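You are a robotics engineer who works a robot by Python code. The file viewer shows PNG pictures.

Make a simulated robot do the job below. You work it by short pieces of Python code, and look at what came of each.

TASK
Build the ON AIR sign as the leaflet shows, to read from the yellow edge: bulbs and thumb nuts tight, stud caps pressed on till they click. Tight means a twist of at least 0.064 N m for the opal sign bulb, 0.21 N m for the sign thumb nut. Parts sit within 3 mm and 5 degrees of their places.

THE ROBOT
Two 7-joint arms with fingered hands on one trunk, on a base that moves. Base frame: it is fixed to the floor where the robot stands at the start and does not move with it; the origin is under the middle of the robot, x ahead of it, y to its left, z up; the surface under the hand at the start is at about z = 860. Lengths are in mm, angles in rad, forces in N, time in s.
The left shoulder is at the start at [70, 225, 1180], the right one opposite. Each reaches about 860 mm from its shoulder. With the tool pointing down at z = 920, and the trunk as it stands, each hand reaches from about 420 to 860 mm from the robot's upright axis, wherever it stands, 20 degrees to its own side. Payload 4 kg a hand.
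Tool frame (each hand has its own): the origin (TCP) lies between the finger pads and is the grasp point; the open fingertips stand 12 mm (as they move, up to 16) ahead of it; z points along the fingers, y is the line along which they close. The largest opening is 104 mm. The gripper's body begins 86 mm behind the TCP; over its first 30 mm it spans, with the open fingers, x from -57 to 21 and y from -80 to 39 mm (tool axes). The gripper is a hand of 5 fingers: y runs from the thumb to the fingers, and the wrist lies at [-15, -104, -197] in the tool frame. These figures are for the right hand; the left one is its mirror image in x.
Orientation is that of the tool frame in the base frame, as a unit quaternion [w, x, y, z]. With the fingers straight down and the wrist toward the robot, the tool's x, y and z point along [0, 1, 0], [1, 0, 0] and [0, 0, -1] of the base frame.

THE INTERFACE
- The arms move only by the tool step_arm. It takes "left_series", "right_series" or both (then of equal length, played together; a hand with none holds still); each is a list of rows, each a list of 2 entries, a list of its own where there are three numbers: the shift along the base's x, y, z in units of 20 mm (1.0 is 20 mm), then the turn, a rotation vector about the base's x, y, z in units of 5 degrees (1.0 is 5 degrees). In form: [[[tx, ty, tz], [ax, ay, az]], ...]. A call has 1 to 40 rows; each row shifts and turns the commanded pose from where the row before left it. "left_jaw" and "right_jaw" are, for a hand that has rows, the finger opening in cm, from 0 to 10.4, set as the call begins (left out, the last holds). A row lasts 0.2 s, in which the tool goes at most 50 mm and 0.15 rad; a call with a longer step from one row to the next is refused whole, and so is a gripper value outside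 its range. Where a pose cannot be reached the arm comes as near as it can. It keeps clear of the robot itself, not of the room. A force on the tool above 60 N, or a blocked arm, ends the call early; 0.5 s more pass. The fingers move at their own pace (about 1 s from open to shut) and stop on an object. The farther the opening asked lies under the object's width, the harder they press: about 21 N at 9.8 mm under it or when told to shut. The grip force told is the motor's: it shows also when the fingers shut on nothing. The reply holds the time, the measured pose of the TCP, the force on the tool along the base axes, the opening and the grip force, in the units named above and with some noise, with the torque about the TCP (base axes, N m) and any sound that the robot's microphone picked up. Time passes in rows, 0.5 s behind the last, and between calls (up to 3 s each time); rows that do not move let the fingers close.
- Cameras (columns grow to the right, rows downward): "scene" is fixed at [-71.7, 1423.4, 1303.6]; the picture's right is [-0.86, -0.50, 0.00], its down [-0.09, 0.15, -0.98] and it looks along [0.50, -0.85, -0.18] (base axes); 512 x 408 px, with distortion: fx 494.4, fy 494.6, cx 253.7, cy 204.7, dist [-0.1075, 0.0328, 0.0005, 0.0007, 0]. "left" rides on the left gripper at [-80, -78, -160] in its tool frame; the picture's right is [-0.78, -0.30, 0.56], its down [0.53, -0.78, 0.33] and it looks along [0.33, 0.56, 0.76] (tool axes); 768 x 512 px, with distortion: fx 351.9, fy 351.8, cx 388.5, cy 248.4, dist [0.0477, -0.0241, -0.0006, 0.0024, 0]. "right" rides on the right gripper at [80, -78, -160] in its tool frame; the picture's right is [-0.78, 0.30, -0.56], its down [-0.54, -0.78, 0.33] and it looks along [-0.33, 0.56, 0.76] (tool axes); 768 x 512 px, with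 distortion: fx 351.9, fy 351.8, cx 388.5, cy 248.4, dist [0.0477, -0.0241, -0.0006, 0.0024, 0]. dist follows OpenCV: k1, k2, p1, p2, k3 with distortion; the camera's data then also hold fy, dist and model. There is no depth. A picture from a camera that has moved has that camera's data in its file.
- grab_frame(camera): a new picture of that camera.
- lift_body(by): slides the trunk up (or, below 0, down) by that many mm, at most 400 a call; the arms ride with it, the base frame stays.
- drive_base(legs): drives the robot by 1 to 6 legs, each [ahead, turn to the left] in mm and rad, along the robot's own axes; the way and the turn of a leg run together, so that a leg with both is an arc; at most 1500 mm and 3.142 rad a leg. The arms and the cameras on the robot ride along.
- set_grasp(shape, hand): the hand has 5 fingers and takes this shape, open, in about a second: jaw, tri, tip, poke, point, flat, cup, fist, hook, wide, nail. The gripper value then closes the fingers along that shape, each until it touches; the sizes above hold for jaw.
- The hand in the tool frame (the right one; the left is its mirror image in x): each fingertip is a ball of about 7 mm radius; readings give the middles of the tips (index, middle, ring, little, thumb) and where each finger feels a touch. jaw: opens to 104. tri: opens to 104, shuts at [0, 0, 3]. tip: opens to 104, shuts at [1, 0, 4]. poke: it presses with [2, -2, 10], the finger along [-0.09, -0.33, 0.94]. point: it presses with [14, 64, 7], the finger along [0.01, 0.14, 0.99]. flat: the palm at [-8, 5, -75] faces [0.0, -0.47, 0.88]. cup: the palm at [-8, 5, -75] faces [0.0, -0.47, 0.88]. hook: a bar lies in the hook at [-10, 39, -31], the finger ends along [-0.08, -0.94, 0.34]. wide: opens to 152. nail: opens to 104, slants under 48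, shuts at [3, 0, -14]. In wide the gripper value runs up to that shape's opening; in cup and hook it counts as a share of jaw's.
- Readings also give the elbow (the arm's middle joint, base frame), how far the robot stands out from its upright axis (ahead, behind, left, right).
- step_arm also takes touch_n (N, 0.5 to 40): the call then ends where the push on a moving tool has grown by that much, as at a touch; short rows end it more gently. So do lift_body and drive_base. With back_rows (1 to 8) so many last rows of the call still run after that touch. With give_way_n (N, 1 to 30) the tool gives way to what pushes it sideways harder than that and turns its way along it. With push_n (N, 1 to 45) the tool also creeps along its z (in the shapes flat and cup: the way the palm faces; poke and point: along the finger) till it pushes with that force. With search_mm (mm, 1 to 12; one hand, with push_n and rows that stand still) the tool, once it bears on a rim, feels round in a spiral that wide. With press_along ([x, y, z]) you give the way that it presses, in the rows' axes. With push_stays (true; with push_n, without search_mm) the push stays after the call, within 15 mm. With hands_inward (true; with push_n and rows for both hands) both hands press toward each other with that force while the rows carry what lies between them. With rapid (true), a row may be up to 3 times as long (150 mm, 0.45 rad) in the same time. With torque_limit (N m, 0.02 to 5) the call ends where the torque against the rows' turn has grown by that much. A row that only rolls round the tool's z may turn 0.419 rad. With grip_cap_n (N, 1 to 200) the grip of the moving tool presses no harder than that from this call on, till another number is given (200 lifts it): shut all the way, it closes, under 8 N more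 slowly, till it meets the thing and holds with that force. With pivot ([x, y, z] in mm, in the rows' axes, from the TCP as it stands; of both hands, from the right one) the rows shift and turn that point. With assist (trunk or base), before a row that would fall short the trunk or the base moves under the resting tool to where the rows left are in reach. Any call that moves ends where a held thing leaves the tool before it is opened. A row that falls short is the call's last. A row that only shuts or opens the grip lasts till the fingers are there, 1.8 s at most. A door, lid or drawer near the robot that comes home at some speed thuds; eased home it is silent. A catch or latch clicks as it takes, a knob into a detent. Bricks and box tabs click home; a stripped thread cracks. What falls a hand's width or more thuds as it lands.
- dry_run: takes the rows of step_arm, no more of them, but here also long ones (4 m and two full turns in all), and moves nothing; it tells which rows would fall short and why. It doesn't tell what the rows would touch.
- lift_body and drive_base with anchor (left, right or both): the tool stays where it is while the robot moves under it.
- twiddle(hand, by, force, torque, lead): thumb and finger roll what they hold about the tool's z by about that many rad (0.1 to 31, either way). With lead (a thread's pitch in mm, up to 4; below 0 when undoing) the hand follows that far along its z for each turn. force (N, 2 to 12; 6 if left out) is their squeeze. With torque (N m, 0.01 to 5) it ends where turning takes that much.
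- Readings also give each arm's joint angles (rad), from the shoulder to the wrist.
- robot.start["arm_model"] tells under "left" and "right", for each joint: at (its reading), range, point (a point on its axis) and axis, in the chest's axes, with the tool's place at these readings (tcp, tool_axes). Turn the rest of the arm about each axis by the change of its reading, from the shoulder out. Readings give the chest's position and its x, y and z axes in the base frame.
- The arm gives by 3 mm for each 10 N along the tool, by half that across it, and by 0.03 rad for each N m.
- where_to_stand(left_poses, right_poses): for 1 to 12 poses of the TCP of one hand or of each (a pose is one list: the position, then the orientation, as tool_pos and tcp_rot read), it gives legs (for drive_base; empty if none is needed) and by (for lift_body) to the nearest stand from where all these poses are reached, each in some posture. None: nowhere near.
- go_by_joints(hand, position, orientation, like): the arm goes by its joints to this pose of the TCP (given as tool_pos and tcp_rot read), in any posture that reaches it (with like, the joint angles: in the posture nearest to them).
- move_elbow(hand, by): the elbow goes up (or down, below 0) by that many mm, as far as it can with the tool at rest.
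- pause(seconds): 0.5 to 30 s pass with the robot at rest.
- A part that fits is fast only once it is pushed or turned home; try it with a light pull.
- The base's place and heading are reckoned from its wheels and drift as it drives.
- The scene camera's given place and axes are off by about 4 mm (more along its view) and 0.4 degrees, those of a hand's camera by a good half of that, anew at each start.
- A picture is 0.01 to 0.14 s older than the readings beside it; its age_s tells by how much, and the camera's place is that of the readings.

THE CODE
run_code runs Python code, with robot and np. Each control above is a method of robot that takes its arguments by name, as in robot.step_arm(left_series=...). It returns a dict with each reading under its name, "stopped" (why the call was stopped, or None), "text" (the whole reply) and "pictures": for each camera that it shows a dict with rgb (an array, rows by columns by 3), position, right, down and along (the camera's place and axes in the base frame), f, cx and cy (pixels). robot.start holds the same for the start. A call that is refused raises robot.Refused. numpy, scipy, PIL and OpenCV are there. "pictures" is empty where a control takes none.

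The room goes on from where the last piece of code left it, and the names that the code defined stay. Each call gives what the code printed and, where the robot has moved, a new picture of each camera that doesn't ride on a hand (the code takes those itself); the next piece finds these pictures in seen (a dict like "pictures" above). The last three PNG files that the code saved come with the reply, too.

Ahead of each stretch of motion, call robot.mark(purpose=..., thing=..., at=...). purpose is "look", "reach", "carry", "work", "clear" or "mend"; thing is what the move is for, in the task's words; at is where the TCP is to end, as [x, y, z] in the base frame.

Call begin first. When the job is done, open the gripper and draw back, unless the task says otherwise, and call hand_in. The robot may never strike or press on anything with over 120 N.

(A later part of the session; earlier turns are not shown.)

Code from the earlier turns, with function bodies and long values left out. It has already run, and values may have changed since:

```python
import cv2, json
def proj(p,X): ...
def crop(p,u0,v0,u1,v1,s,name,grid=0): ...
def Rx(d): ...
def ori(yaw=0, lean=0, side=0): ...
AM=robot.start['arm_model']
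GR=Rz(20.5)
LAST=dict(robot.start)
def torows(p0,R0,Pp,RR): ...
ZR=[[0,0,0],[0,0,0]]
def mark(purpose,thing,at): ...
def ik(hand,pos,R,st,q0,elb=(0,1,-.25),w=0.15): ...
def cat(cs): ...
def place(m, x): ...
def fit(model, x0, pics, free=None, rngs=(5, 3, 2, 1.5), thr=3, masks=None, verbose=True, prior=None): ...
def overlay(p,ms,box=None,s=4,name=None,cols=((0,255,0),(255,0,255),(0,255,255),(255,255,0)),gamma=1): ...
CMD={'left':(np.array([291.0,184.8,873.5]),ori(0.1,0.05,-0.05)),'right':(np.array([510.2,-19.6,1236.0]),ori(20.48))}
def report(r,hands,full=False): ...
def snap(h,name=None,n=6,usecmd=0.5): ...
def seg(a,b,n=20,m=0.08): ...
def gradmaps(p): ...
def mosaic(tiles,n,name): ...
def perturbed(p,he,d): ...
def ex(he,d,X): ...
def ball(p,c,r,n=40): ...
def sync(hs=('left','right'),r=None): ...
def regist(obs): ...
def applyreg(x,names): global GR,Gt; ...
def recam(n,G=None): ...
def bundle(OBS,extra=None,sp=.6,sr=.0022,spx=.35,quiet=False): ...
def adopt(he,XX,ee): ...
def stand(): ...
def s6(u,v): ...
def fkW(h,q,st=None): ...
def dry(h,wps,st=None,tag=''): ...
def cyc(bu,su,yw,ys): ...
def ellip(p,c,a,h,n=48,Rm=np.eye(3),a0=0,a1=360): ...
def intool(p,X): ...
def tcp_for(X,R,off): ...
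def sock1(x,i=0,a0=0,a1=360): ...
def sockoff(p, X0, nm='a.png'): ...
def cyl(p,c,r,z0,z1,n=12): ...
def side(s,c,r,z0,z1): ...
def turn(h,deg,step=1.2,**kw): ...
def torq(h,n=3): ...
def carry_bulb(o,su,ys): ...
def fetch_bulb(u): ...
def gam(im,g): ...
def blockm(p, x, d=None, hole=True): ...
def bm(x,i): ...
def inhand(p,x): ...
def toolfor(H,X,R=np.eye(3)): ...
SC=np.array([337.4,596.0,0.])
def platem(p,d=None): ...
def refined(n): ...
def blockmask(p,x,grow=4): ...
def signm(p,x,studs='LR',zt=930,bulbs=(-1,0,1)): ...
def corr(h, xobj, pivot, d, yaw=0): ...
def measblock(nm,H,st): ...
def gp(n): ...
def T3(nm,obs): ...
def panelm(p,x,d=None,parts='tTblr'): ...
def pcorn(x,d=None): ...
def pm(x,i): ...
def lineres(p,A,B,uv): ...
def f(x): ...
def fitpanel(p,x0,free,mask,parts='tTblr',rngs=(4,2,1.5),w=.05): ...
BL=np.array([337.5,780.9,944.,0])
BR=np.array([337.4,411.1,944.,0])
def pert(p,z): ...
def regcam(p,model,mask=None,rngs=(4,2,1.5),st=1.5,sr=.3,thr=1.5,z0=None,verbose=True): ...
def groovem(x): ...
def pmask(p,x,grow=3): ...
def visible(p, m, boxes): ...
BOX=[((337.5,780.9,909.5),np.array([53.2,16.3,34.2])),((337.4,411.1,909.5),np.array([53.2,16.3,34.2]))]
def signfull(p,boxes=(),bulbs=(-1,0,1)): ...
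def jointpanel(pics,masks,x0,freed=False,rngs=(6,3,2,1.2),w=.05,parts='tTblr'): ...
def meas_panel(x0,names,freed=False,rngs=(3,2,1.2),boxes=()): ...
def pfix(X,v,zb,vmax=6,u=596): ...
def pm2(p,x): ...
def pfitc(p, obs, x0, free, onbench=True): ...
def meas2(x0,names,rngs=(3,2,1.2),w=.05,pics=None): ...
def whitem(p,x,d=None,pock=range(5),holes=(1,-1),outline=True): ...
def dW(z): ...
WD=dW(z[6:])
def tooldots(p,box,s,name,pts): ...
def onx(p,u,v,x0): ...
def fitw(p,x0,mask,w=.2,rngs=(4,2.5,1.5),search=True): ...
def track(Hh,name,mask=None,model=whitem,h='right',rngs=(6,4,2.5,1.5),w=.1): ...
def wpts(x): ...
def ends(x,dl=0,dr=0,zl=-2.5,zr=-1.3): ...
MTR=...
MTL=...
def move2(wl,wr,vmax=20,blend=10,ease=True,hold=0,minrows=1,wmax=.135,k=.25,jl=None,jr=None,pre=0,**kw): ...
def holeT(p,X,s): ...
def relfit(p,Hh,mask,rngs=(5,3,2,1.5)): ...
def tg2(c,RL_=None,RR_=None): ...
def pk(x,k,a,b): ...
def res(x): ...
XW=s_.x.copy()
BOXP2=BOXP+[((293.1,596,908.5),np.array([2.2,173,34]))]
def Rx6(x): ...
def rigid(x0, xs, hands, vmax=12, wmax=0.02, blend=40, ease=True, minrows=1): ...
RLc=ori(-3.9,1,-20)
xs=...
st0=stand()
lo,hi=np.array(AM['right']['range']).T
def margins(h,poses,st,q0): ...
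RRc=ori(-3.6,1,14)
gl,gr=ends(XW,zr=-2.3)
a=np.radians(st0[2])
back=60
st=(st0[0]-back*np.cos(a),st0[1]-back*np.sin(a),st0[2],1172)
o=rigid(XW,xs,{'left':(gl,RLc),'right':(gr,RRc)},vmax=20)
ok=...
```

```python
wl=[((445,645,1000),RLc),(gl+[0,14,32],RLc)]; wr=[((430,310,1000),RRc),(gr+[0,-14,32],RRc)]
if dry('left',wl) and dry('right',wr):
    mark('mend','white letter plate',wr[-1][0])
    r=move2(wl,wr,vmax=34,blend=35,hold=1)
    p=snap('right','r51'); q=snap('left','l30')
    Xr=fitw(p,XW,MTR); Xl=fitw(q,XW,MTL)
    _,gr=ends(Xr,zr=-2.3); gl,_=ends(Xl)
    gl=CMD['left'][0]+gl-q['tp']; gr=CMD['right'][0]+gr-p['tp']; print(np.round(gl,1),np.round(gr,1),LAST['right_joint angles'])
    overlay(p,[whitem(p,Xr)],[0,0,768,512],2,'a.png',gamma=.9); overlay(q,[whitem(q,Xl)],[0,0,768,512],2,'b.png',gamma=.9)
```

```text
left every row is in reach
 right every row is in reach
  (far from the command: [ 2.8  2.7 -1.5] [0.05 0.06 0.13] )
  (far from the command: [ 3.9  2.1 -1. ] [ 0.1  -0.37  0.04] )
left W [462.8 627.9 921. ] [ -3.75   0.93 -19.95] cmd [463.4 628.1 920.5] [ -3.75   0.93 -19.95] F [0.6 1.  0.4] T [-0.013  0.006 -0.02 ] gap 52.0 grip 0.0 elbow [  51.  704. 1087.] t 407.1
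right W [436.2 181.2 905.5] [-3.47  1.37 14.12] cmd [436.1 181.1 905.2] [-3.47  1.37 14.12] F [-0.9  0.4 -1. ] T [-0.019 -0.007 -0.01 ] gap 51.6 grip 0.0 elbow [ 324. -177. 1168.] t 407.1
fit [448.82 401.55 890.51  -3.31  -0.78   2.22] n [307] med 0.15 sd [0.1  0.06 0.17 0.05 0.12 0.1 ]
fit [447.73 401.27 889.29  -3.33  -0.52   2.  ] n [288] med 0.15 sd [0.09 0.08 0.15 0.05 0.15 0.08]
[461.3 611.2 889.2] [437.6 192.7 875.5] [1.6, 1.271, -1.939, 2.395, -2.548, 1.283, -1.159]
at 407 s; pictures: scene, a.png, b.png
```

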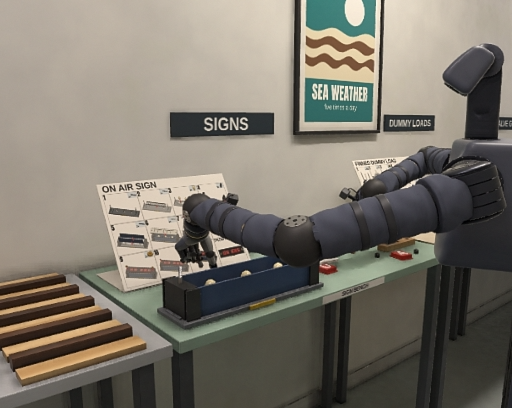

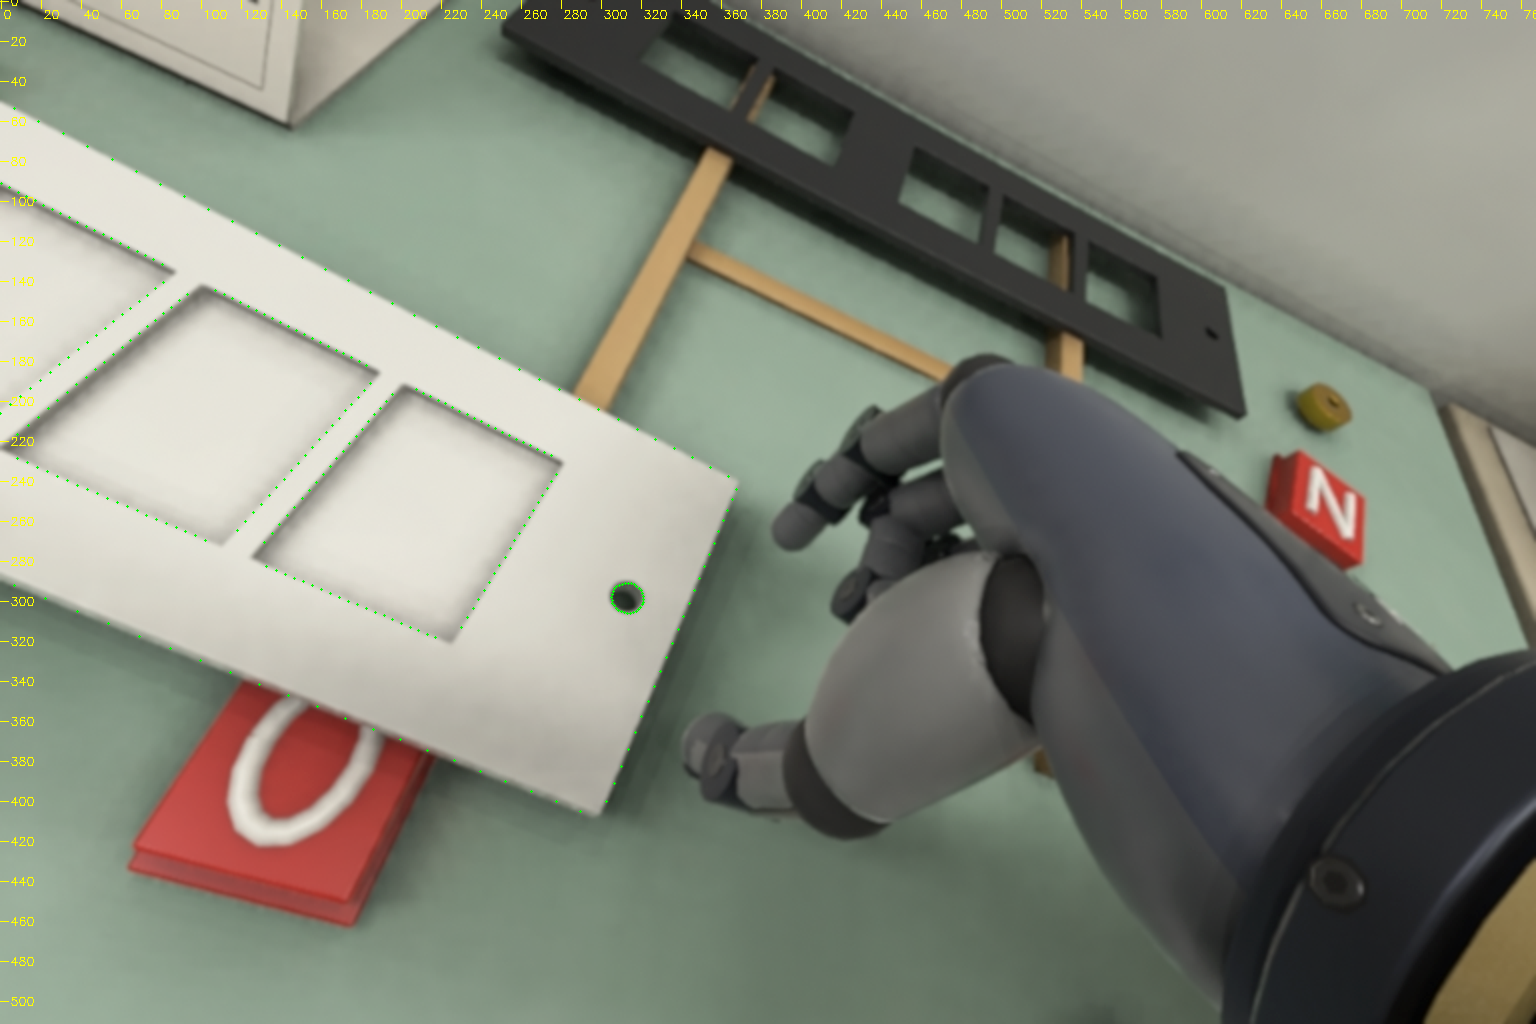

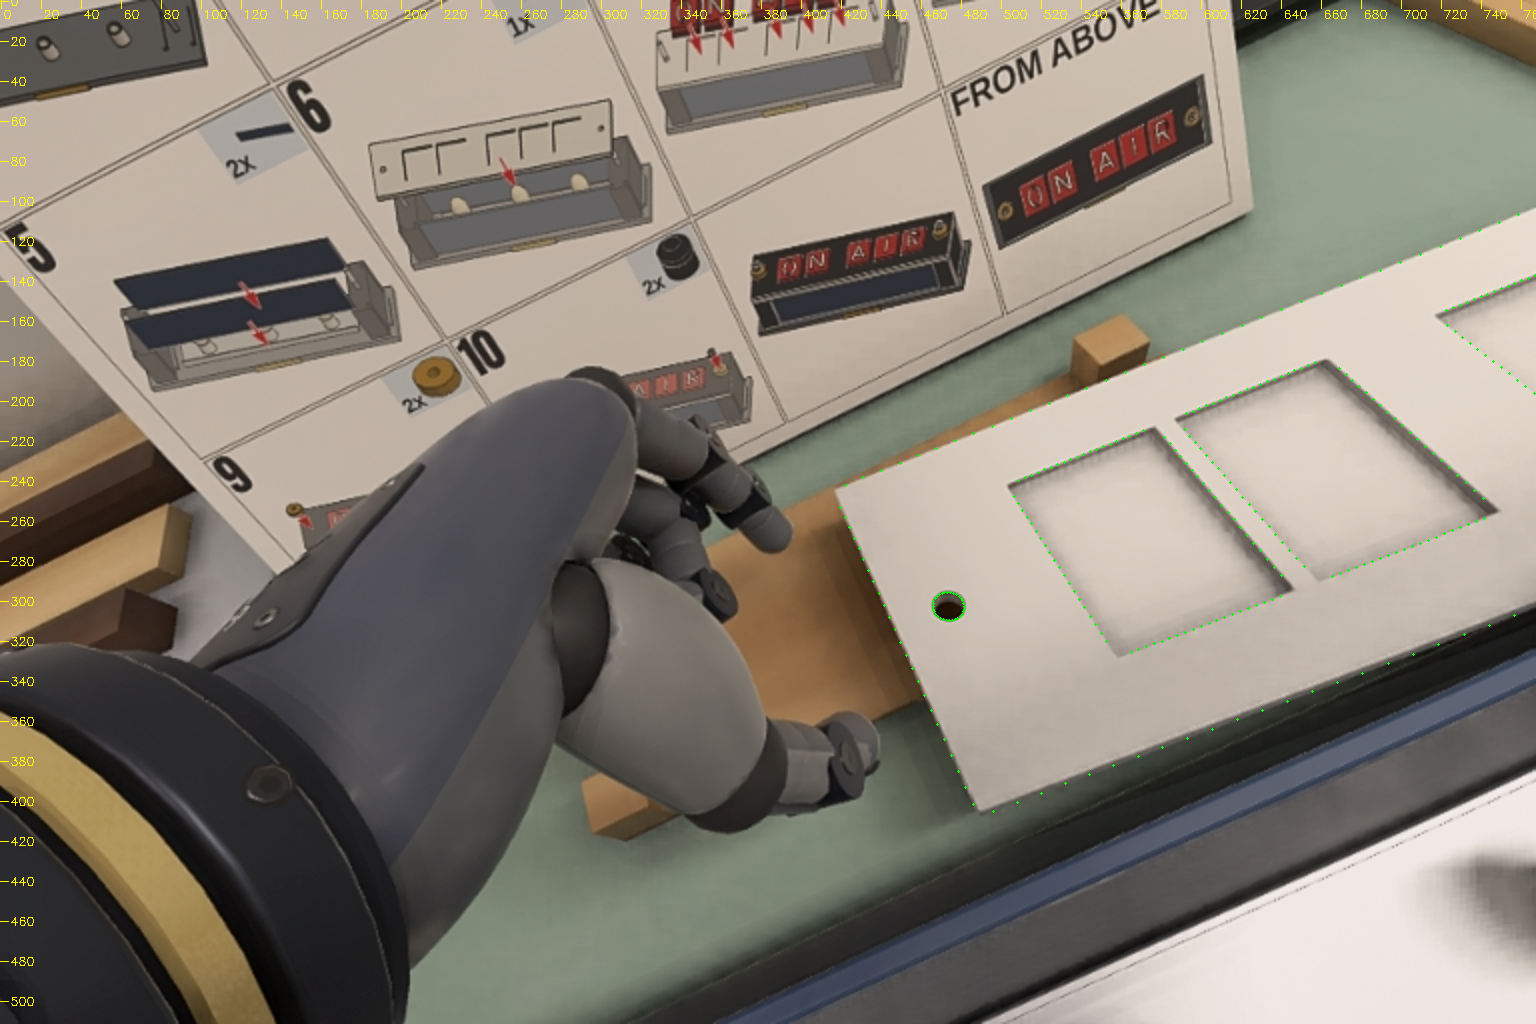

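```python
RLc=ori(-4.0,1,-20); RRc=ori(-1.9,1,14)
gr[2]-=.5
mark('mend','white letter plate',gr)
r=move2([(gl+[0,6,8],RLc),(gl+[0,3,0],RLc)],[(gr+[0,-6,8],RRc),(gr+[0,-3,0],RRc)],vmax=5,blend=3,ease=False,touch_n=3)
if not r['stopped']:
    r=robot.step_arm(left_series=[ZR]*9,right_series=[ZR]*9,push_n=16,hands_inward=True); report(r,['left','right']); sync(r=r)
print(LAST['left_fingertips'],LAST['right_fingertips'])
p=snap('right','r52'); q=snap('left','l31')
Xr=fitw(p,Xr,MTR,rngs=(5,3,2,1.5)); Xl=fitw(q,Xl,MTL,rngs=(5,3,2,1.5)); print('holes in tool',holeT(q,Xl,1),holeT(p,Xr,-1))
crop(p,200,180,520,460,3,'a.png');crop(q,280,180,600,460,3,'b.png');
```

```text
left W [460.7 613.  890.1] [ -3.72   0.89 -19.96] cmd [461.  613.9 889.4] [ -3.93   0.97 -19.99] F [-0.5 -0.4  0.1] T [ 0.015  0.016 -0.02 ] gap 52.0 grip 0.1 elbow [  48.  698. 1067.] t 409.0
right W [436.5 189.2 874. ] [-2.18  0.42 13.99] cmd [437.3 189.5 874.7] [-1.97  0.85 14.  ] F [-0.3  0.5  0.5] T [-0.009 -0.004  0.03 ] gap 51.6 grip 0.0 elbow [ 334. -166. 1159.] t 409.0
   left_touch: [[-5.3, 34.8, 0.1], -, -, -, [-4.3, -36.0, -2.1]]
   right_touch: [[5.2, 34.9, 0.5], -, -, -, [5.0, -35.9, -0.7]]
left W [458.5 610.  890.1] [ -2.78   0.85 -19.54] cmd [461.  613.9 889.4] [ -3.93   0.97 -19.99] F [-0.2 18.6 -0.4] T [-0.058  0.042  0.19 ] gap 52.3 grip 0.0 elbow [  44.  703. 1064.] t 411.3
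right W [439.7 197.7 874.1] [-3.07  0.42 13.28] cmd [437.3 189.5 874.7] [-1.97  0.85 14.  ] F [ -1.6 -19.5  -1.1] T [ 0.016 -0.015 -0.17 ] gap 52.8 grip 0.0 elbow [ 344. -153. 1161.] t 411.3
[[0.1, 33.0, 4.3], [9.0, -4.1, -47.2], [24.7, -6.9, -55.3], [36.2, -9.1, -62.1], [0.9, -34.3, 3.5]] [[0.8, 33.5, 3.6], [-9.1, -4.9, -46.9], [-24.6, -7.7, -55.9], [-36.0, -8.4, -62.1], [-1.5, -34.6, 2.4]]
fit [448.96 402.6  891.16  -2.86   0.27   2.44] n [290] med 0.18 sd [0.09 0.07 0.15 0.05 0.12 0.08]
fit [446.9  403.56 890.92  -2.96   0.31   2.35] n [281] med 0.11 sd [0.07 0.06 0.11 0.04 0.11 0.06]
holes in tool [-23.50397974  -0.91116115  -0.54991809] [21.95606423 -1.02222646 -4.22033187]
at 411 s; pictures: scene, a.png, b.png
```

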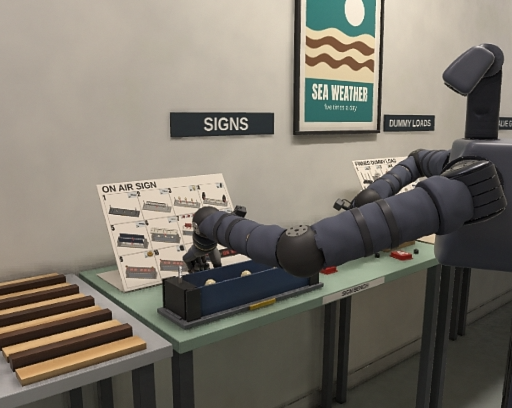

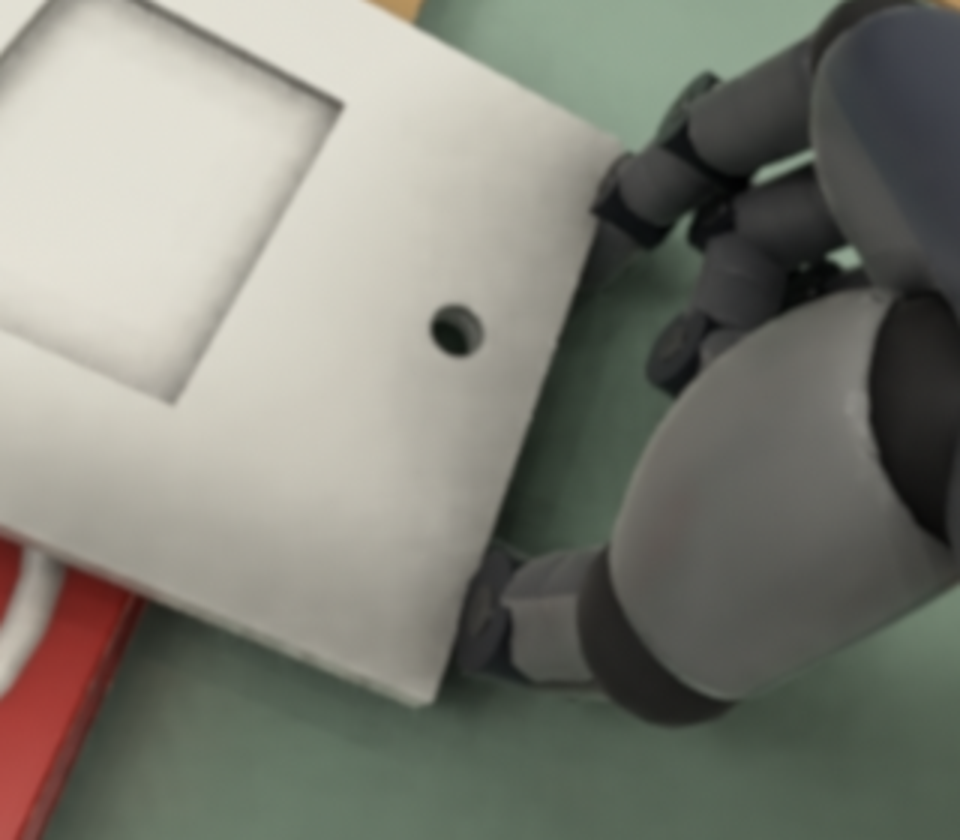

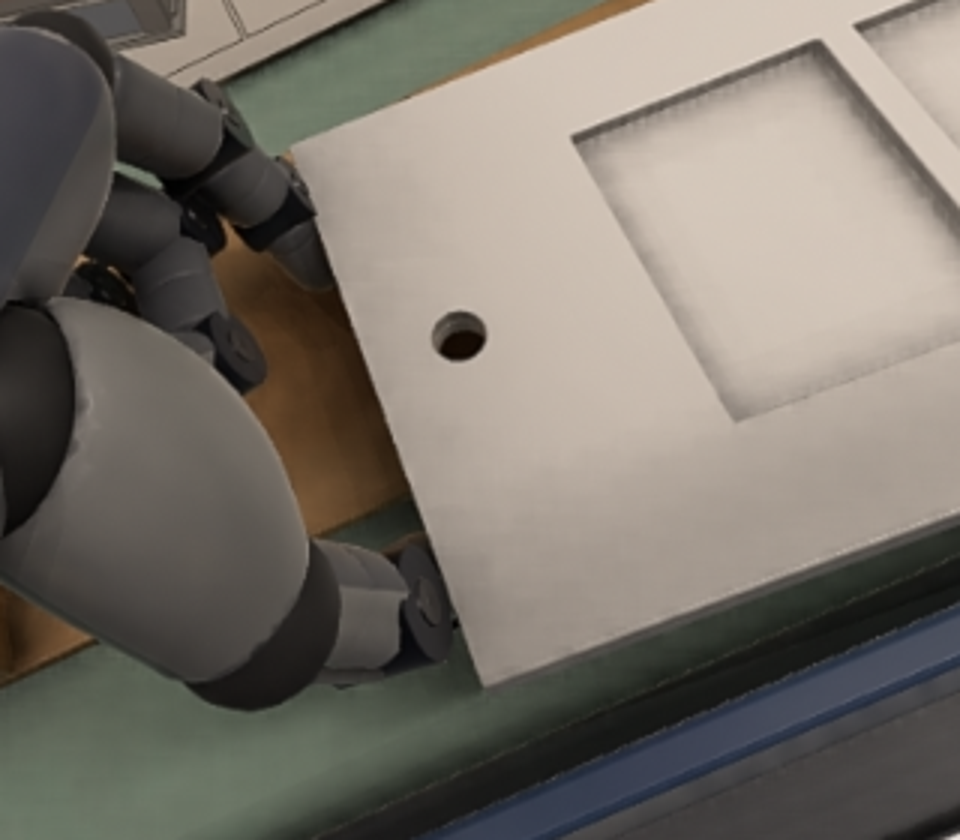

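```python
XO=(Xr+Xl)/2
def carry(xs,vmax=12,hold=2,blend=40,ease=True,minrows=1,wmax=.015,**kw):
    global XO
    o=rigid(XO,xs,CMD,vmax=vmax,blend=blend,ease=ease,minrows=minrows,wmax=wmax)
    for h in o:
        rr=robot.dry_run(**{h+'_series':torows(*CMD[h],*o[h])})
        if 'every row' not in rr['text'].split('\n')[0]: print(h,rr['text'][:300]); return None
    r=robot.step_arm(**{h+'_series':torows(*CMD[h],*o[h])+[ZR]*hold for h in o},**kw)
    for h in o: CMD[h]=(o[h][0][-1],o[h][1][-1])
    XO=np.array(xs[-1],float); report(r,['left','right'])
    if 'left_mean force' in r: print('mean',np.round(GR@r['left_mean force'],1),np.round(GR@r['right_mean force'],1))
    print(len(o['left'][0]),'rows; joints',r['left_joint angles'],r['right_joint angles'])
    return r
mark('carry','white letter plate',(337.4,388,1000))
r=carry([[452,404,903,-2.7,.3,2.1],[462,422,935,-2,.2,1.2]],vmax=8,blend=10)
```

```text
left_touch: [[-4.4, 35.4, -0.9], -, -, -, [-4.1, -34.8, -2.4]]
   right_touch: [[3.8, 35.1, -0.2], -, -, -, [5.3, -34.6, -1.0]]
left W [468.7 627.4 927.9] [ -2.11   0.68 -20.82] cmd [469.4 628.8 929. ] [ -1.9    0.94 -20.73] F [ 1.7 20.8 -1.4] T [-0.047 -0.018  0.09 ] gap 52.1 grip 0.1 elbow [  55.  699. 1081.] t 414.0
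right W [457.2 216.6 920. ] [-1.5   0.49 11.94] cmd [456.4 215.7 921.5] [-2.13  0.52 12.09] F [ -0.5 -20.4  -2.2] T [0.015 0.016 0.   ] gap 51.8 grip 0.1 elbow [ 352. -143. 1174.] t 414.0
mean [ 1.  19.6 -1.3] [ -0.9 -19.6  -2.1]
9 rows; joints [1.253, 0.483, -1.141, 1.051, 1.555, -1.011, -0.003] [1.625, 1.138, -1.868, 2.288, -2.417, 1.314, -1.229]
at 414 s; pictures: scene
```

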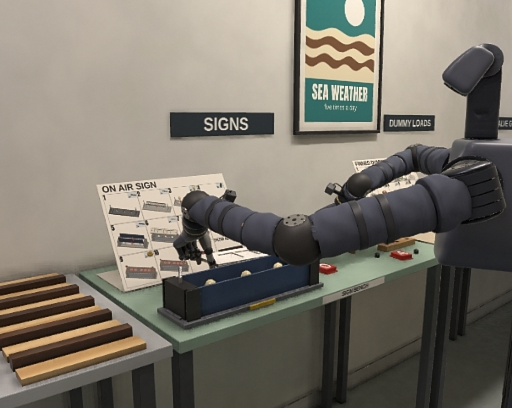

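```python
r=carry([[460,455,985,-1,0,.3],[445,500,1008,0,0,0]],vmax=12,blend=25)
F=(abs((GR@r['left_mean force'])[1])+abs((GR@r['right_mean force'])[1]))/2
if F>15:
    r=carry([[400,570,1009,0,0,0],[337.4,596,1006,0,0,0]],vmax=12,blend=35)
    p=snap('right','r53'); q=snap('left','l32'); s=snap('scene','s17')
    overlay(p,[whitem(p,XO),signfull(p,BOXP2)],[0,0,768,512],2,'a.png',gamma=.8); overlay(q,[whitem(q,XO),signfull(q,BOXP2)],[0,0,768,512],2,'b.png',gamma=.8); crop(s,140,200,360,335,6,'c.png')
```

```text
left_touch: [[-4.9, 34.8, -1.1], -, -, -, [-6.2, -35.9, -3.0]]
   right_touch: [[5.4, 34.4, -0.1], -, -, -, [4.2, -34.8, -0.5]]
left W [444.2 706.8 996.1] [ -0.04   0.96 -22.25] cmd [445.2 706.7 997.6] [  0.03   1.16 -21.93] F [ 0.2 18.8 -1.5] T [-0.078 -0.019  0.05 ] gap 51.8 grip 0.1 elbow [  39.  717. 1118.] t 417.1
right W [446.7 292.6 996.9] [ 0.77  0.67 10.73] cmd [446.7 293.4 998.8] [-0.09  0.72 10.89] F [ -0.8 -19.2  -1.6] T [0.05  0.008 0.15 ] gap 52.2 grip 0.1 elbow [ 385.  -67. 1211.] t 417.1
mean [ 0.1 19.3 -1.6] [ -0.3 -19.1  -1.9]
12 rows; joints [1.346, 0.562, -1.045, 0.948, 1.637, -1.175, -0.108] [1.778, 0.878, -1.749, 2.192, -2.155, 1.478, -1.241]
   left_touch: [[-4.7, 35.5, -3.5], -, -, -, [-5.9, -37.1, -7.0]]
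   right_touch: [[5.1, 35.5, 0.1], -, -, -, [4.5, -36.2, -1.7]]
left W [336.7 801.6 995.7] [ -0.04   1.5  -22.26] cmd [337.6 802.7 995.6] [  0.03   1.16 -21.93] F [-0.3 22.3 -1.4] T [-0.188 -0.038  0.2  ] gap 51.0 grip 0.0 elbow [ -48.  757. 1115.] t 421.0
right W [339.6 391.3 995.9] [ 0.8   0.7  10.54] cmd [339.1 389.4 996.8] [-0.09  0.72 10.89] F [  0.4 -21.5  -2.2] T [0.029 0.064 0.03 ] gap 52.2 grip 0.1 elbow [ 402.   80. 1227.] t 421.0
mean [ 0.5 21.7 -1.3] [ -0.8 -21.7  -2.2]
15 rows; joints [1.278, 0.848, -0.988, 1.037, 1.784, -1.262, -0.291] [1.763, 0.431, -1.7, 2.176, -2.079, 1.705, -0.874]
at 421 s; pictures: scene, a.png, b.png, c.png
```

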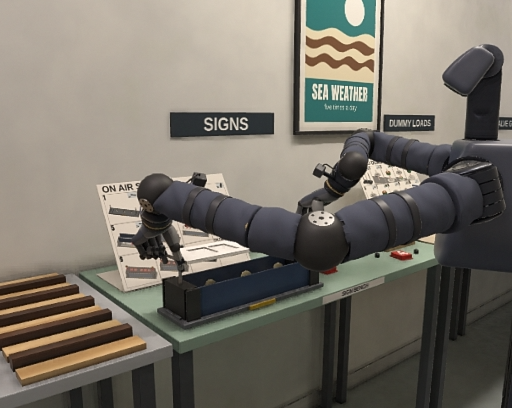

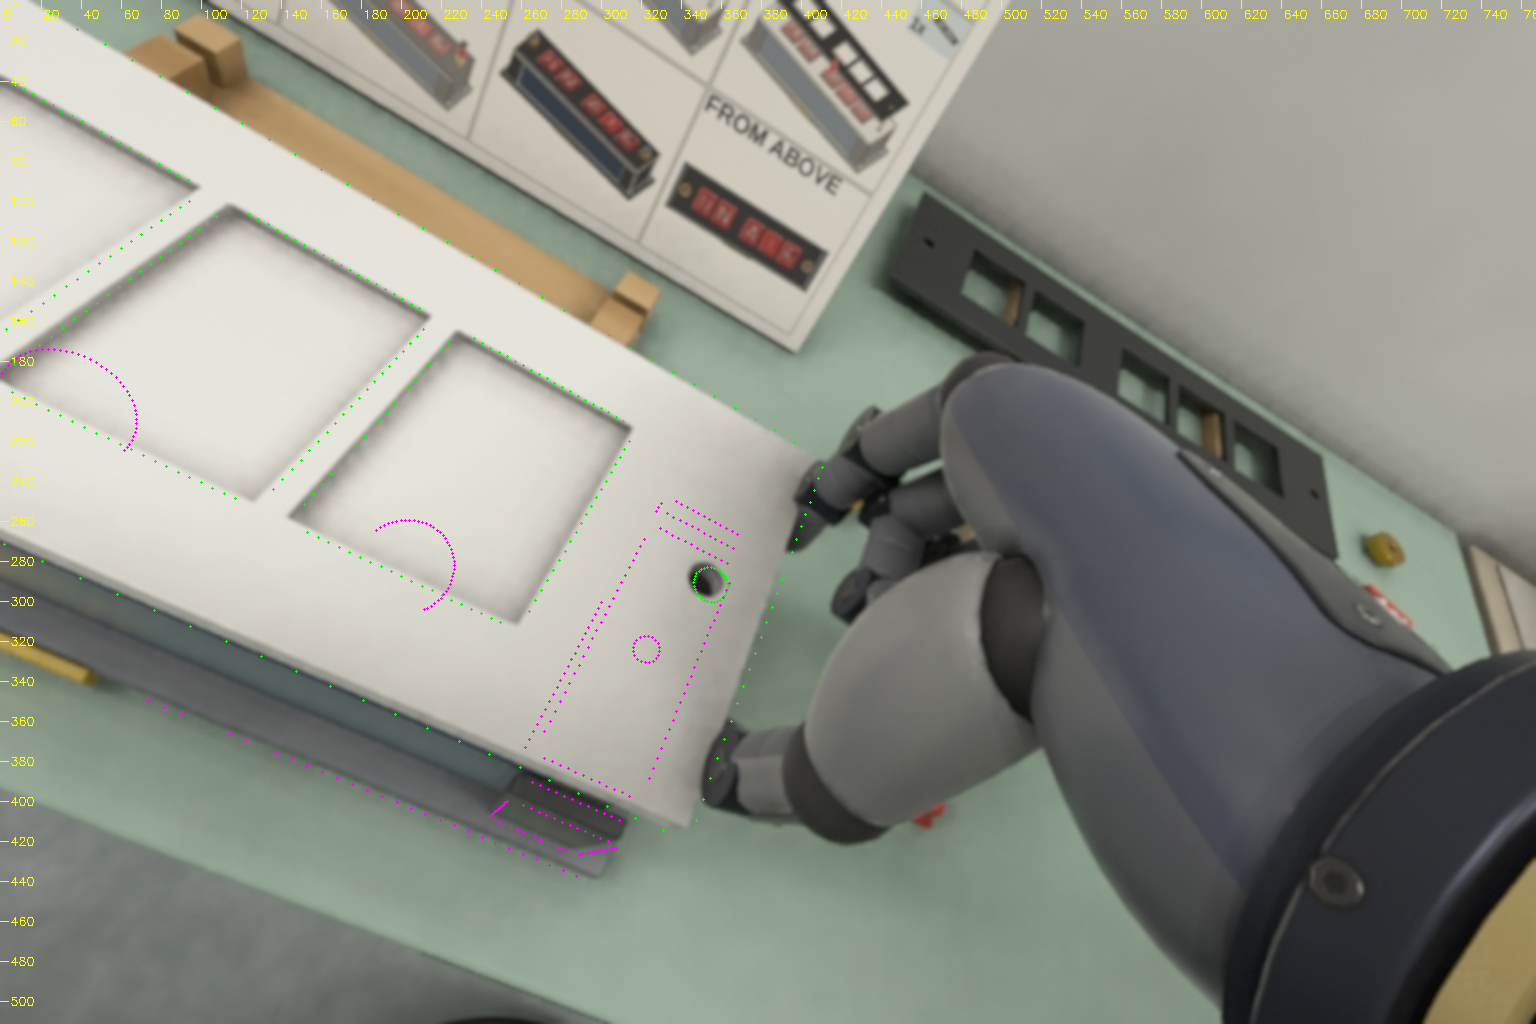

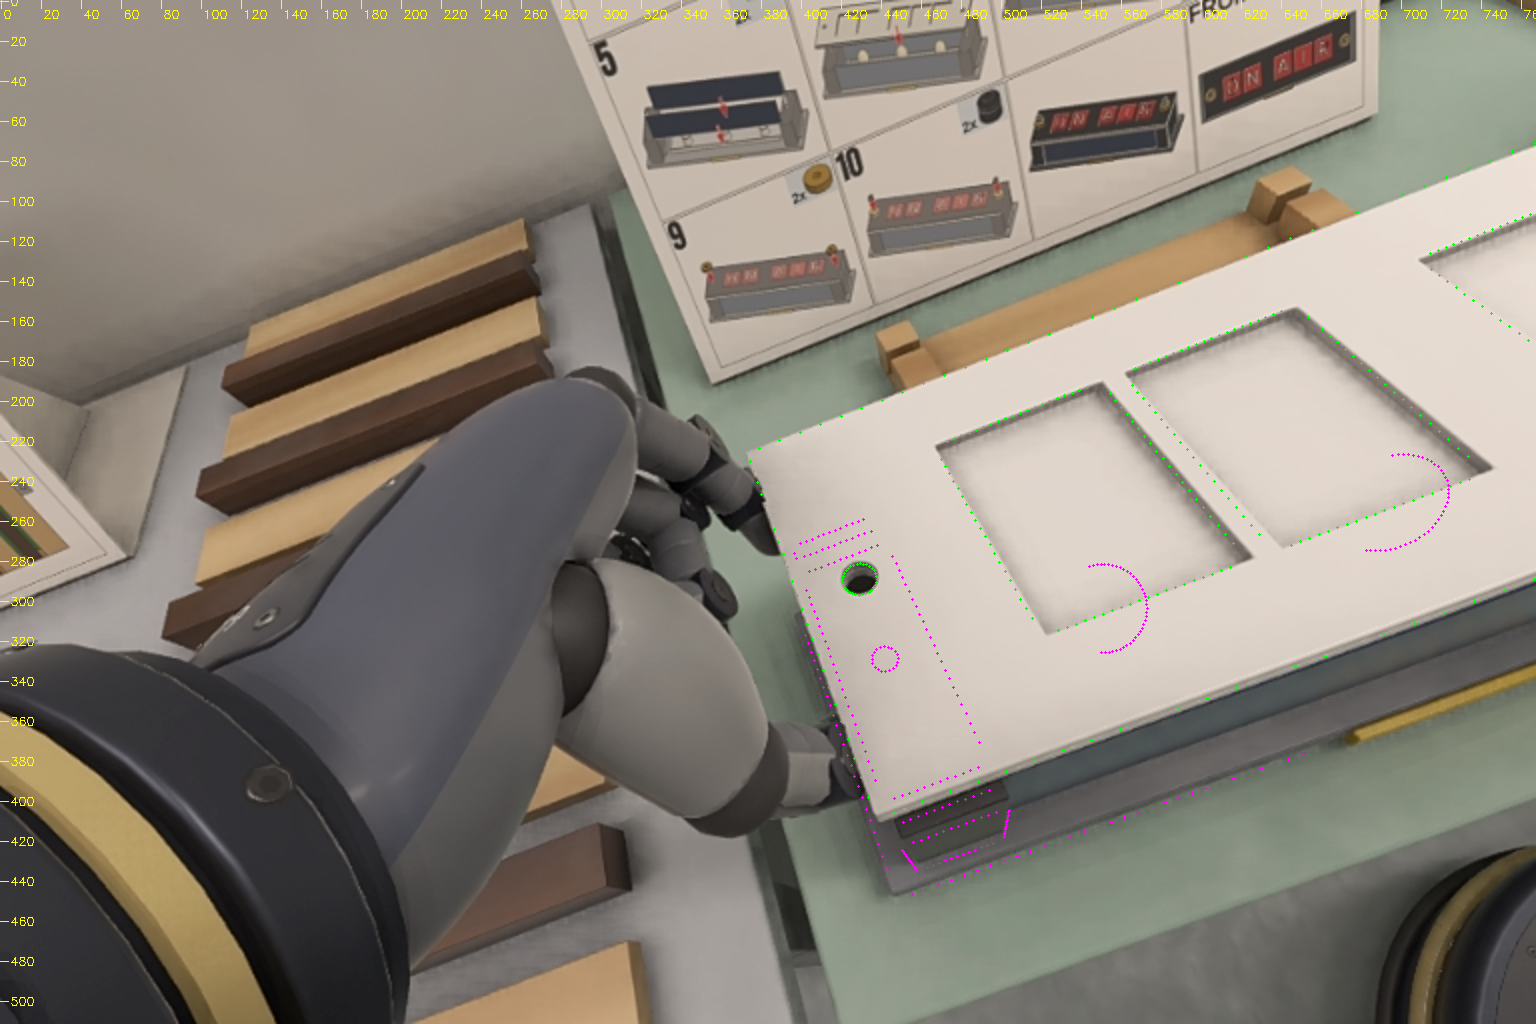

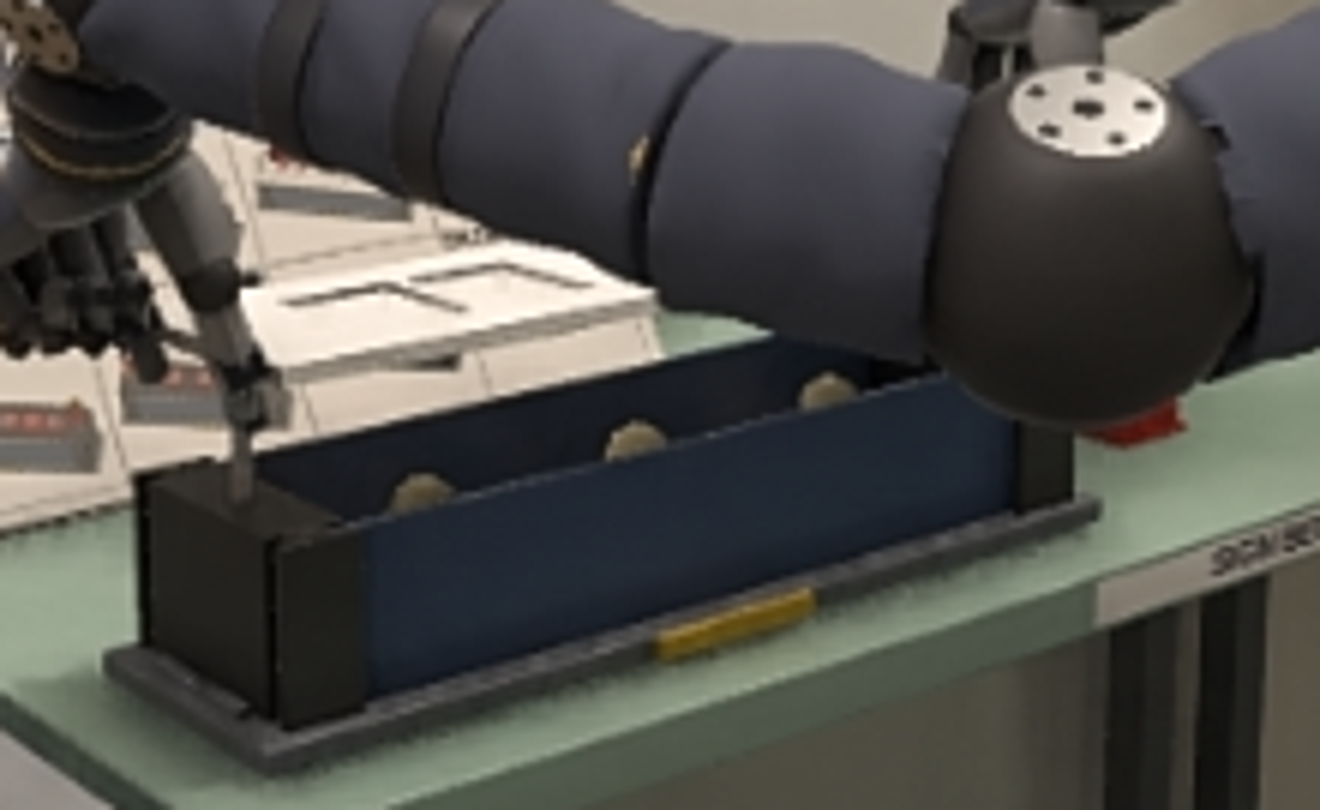

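```python
def wmask(p,x,grow=3):
    d=WD;P_=np.array([[a*d['hw'],b*d['hl'],c*d['t']] for a in(-1,1) for b in np.linspace(-1,1,41) for c in(0,-1)]); uv=proj(p,place((P_,P_),x)[0]); uv=uv[np.isfinite(uv).all(1)]
    m=np.zeros(p['rgb'].shape[:2],np.uint8); cv2.fillPoly(m,[cv2.convexHull(uv.astype(np.float32))[:,0].astype(np.int32)],1); return cv2.dilate(m,np.ones((2*grow+1,)*2,np.uint8))>0
def frontm(p):
    cs=[blockm(p,BL,hole=False),blockm(p,BR,hole=False),groovem(BL),groovem(BR),place(platem(p),np.r_[SC,0])]
    for s in(-1,1):
        cs+=[seg((283.7,596+s*184.9+k*16.76,875),(283.7,596+s*184.9+k*16.76,944),24) for k in(-1,1)]
        cs+=[seg((283.7,596+s*184.9+k*16.76,944),(289.7,596+s*184.9+k*16.76,944),8) for k in(-1,1)]
        cs+=[seg((278.8,596+s*212,874.5),(330,596+s*212,874.5),20)]
    return visible(p,cat(cs),BOX+BOXP2)
def endoff(p,X,sgn,mask,rngs=(4,2.5,1.5)):
    m=frontm(p); mk=mask|wmask(p,X,3)
    x=fit(lambda x,i:(m[0]+x[:3],m[1]),[0,0,0],[p],masks=[mk],rngs=rngs,thr=1.5,prior=lambda x:x*np.array([.1,.1,1.2]))
    st=np.array([337.45,596+sgn*184.9,985.2])+x; hb=place((np.array([[0,sgn*WD['hs'],-WD['t']]]),)*2,X)[0][0]
    print('stud - hole bottom',np.round(st-hb,2)); return st-hb,(m[0]+x,m[1])
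Xr=fitw(p,XO,MTR); Xl=fitw(q,XO,MTL)
dR_,mR=endoff(p,Xr,-1,MTR); dL_,mL=endoff(q,Xl,1,MTL)
overlay(p,[mR,whitem(p,Xr)],[190,340,380,460],8,'a.png',gamma=.7); overlay(q,[mL,whitem(q,Xl)],[380,340,570,460],8,'b.png',gamma=.7)
```

```text
fit [ 337.39  596.86 1007.22    0.35    1.37    0.86] n [290] med 0.17 sd [0.09 0.06 0.14 0.05 0.12 0.09]
fit [ 336.87  596.21 1006.86    0.3     1.31    0.81] n [282] med 0.11 sd [0.07 0.06 0.1  0.04 0.1  0.06]
fit [ 1.18  1.43 -0.27] n [150] med 0.22 sd [0.1  0.1  1.02]
stud - hole bottom [  0.35   0.43 -12.03]
fit [ 0.34  0.71 10.05] n [135] med 0.28 sd [0.14 0.11 1.39]
stud - hole bottom [ 2.    0.42 -6.72]
at 421 s; pictures: a.png, b.png
```

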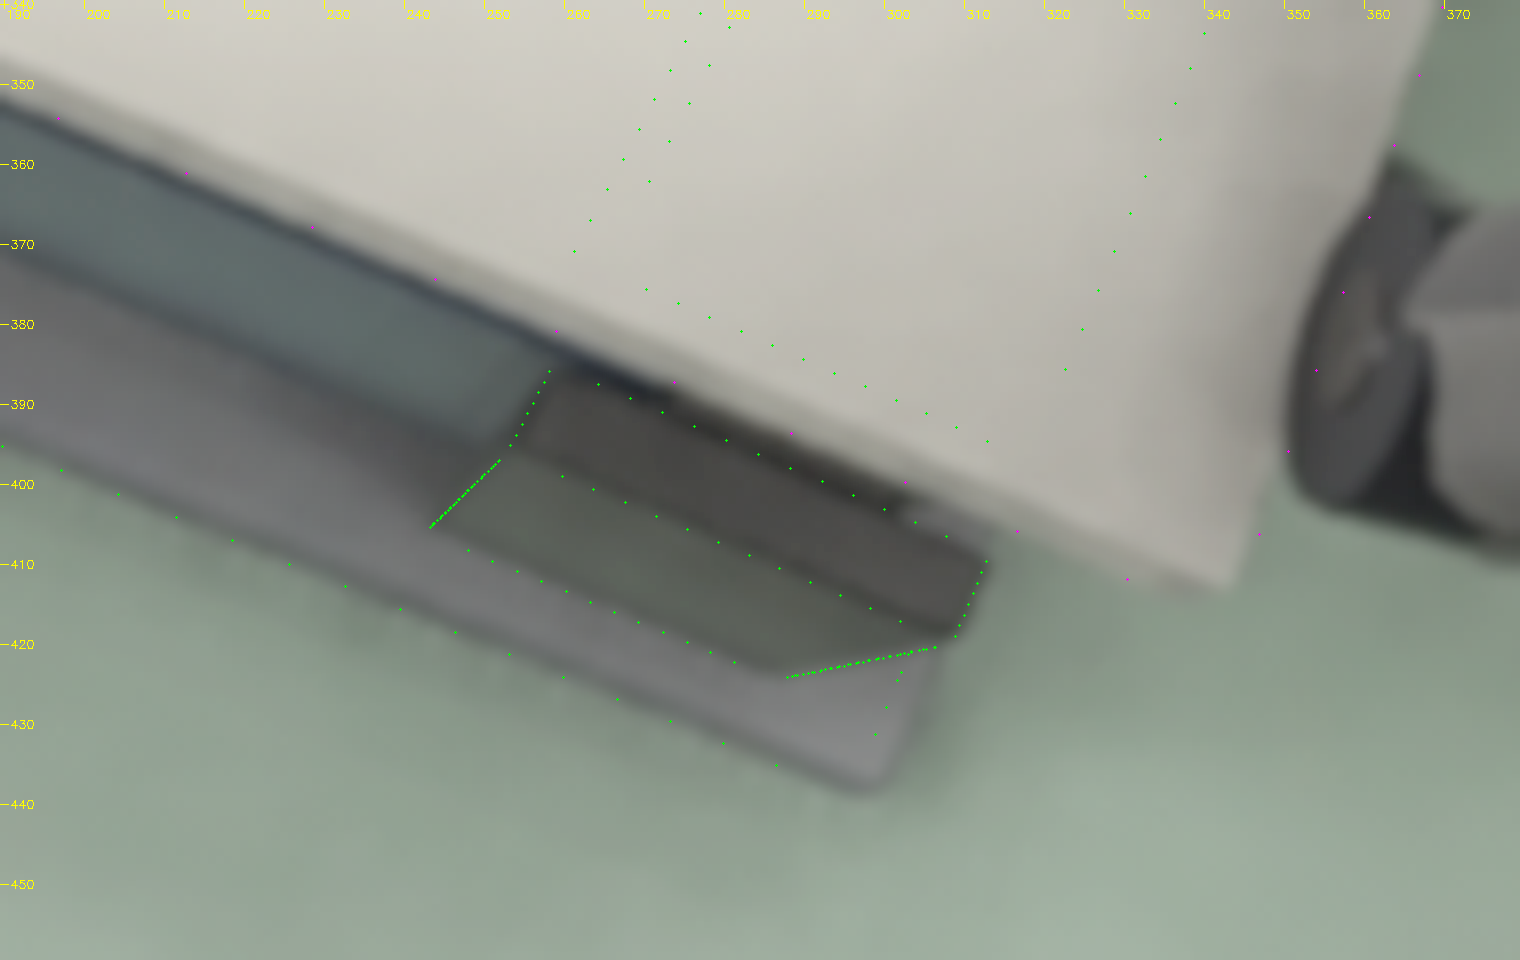

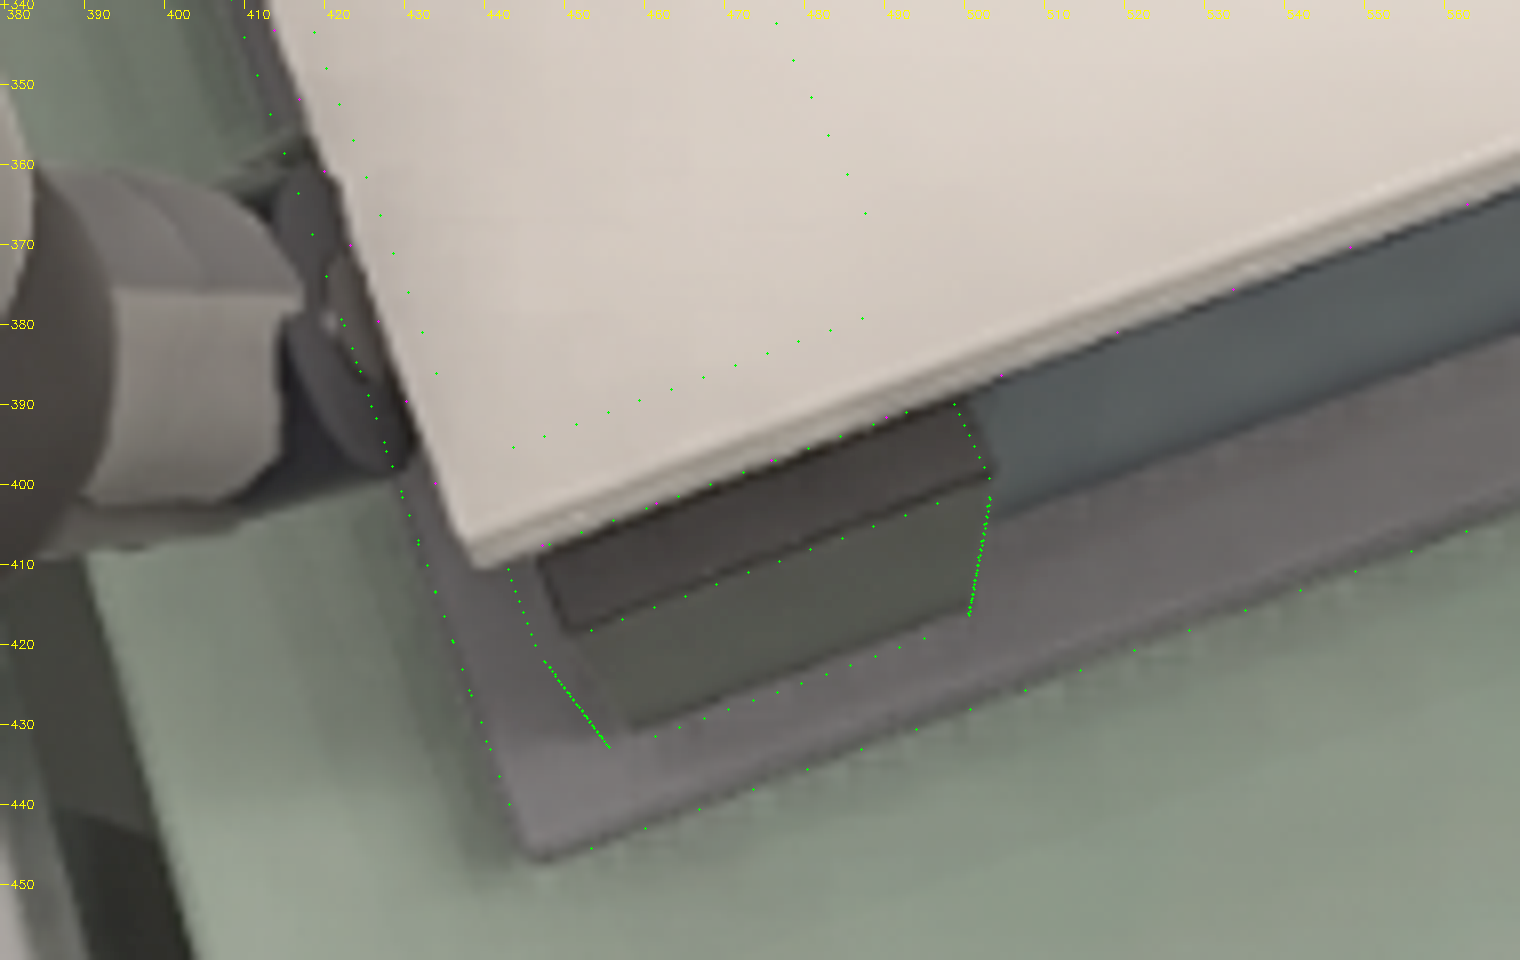

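```python
def frontm(p):
    cs=[]
    for s in(-1,1):
        u0=596+s*184.9
        cs+=[seg((283.75,u0+k*16.76,875),(283.75,u0+k*16.76,944),24) for k in(-1,1)]
        cs+=[seg((283.75,u0+k*16.76,944),(289.7,u0+k*16.76,944),10) for k in(-1,1)]
        cs+=[seg((283.75,u0-16.76,z),(283.75,u0+16.76,z),24) for z in(875,944)]
    return cat(cs)
def endoff(p,X,sgn,mask,rngs=(3,2,1.5),x0=(0,0,0),mk2=None):
    m=frontm(p); mk=mask|wmask(p,X,3)
    x=fit(lambda x,i:(m[0]+x[:3],m[1]),x0,[p],free=[0,1],masks=[mk],rngs=rngs,thr=1.2)
    st=np.array([337.45,596+sgn*184.9,985.2])+x; hb=place((np.array([[0,sgn*WD['hs'],-WD['t']]]),)*2,X)[0][0]
    print('stud - hole bottom',np.round(st-hb,2)); return st-hb,(m[0]+x,m[1])
dR_,mR=endoff(p,Xr,-1,MTR,x0=(1,1.4,0)); dL_,mL=endoff(q,Xl,1,MTL,x0=(1.3,0,0))
overlay(p,[mR,whitem(p,Xr)],[220,360,360,450],9,'a.png',gamma=.6); overlay(q,[mL,whitem(q,Xl)],[410,360,550,450],9,'b.png',gamma=.6)
```

```text
fit [1.2  1.38 0.  ] n [113] med 0.16 sd [0.05 0.09]
stud - hole bottom [  0.37   0.38 -11.75]
fit [ 2.13 -1.28  0.  ] n [106] med 0.39 sd [0.08 0.09]
stud - hole bottom [  3.8   -1.57 -16.77]
at 421 s; pictures: a.png, b.png
```

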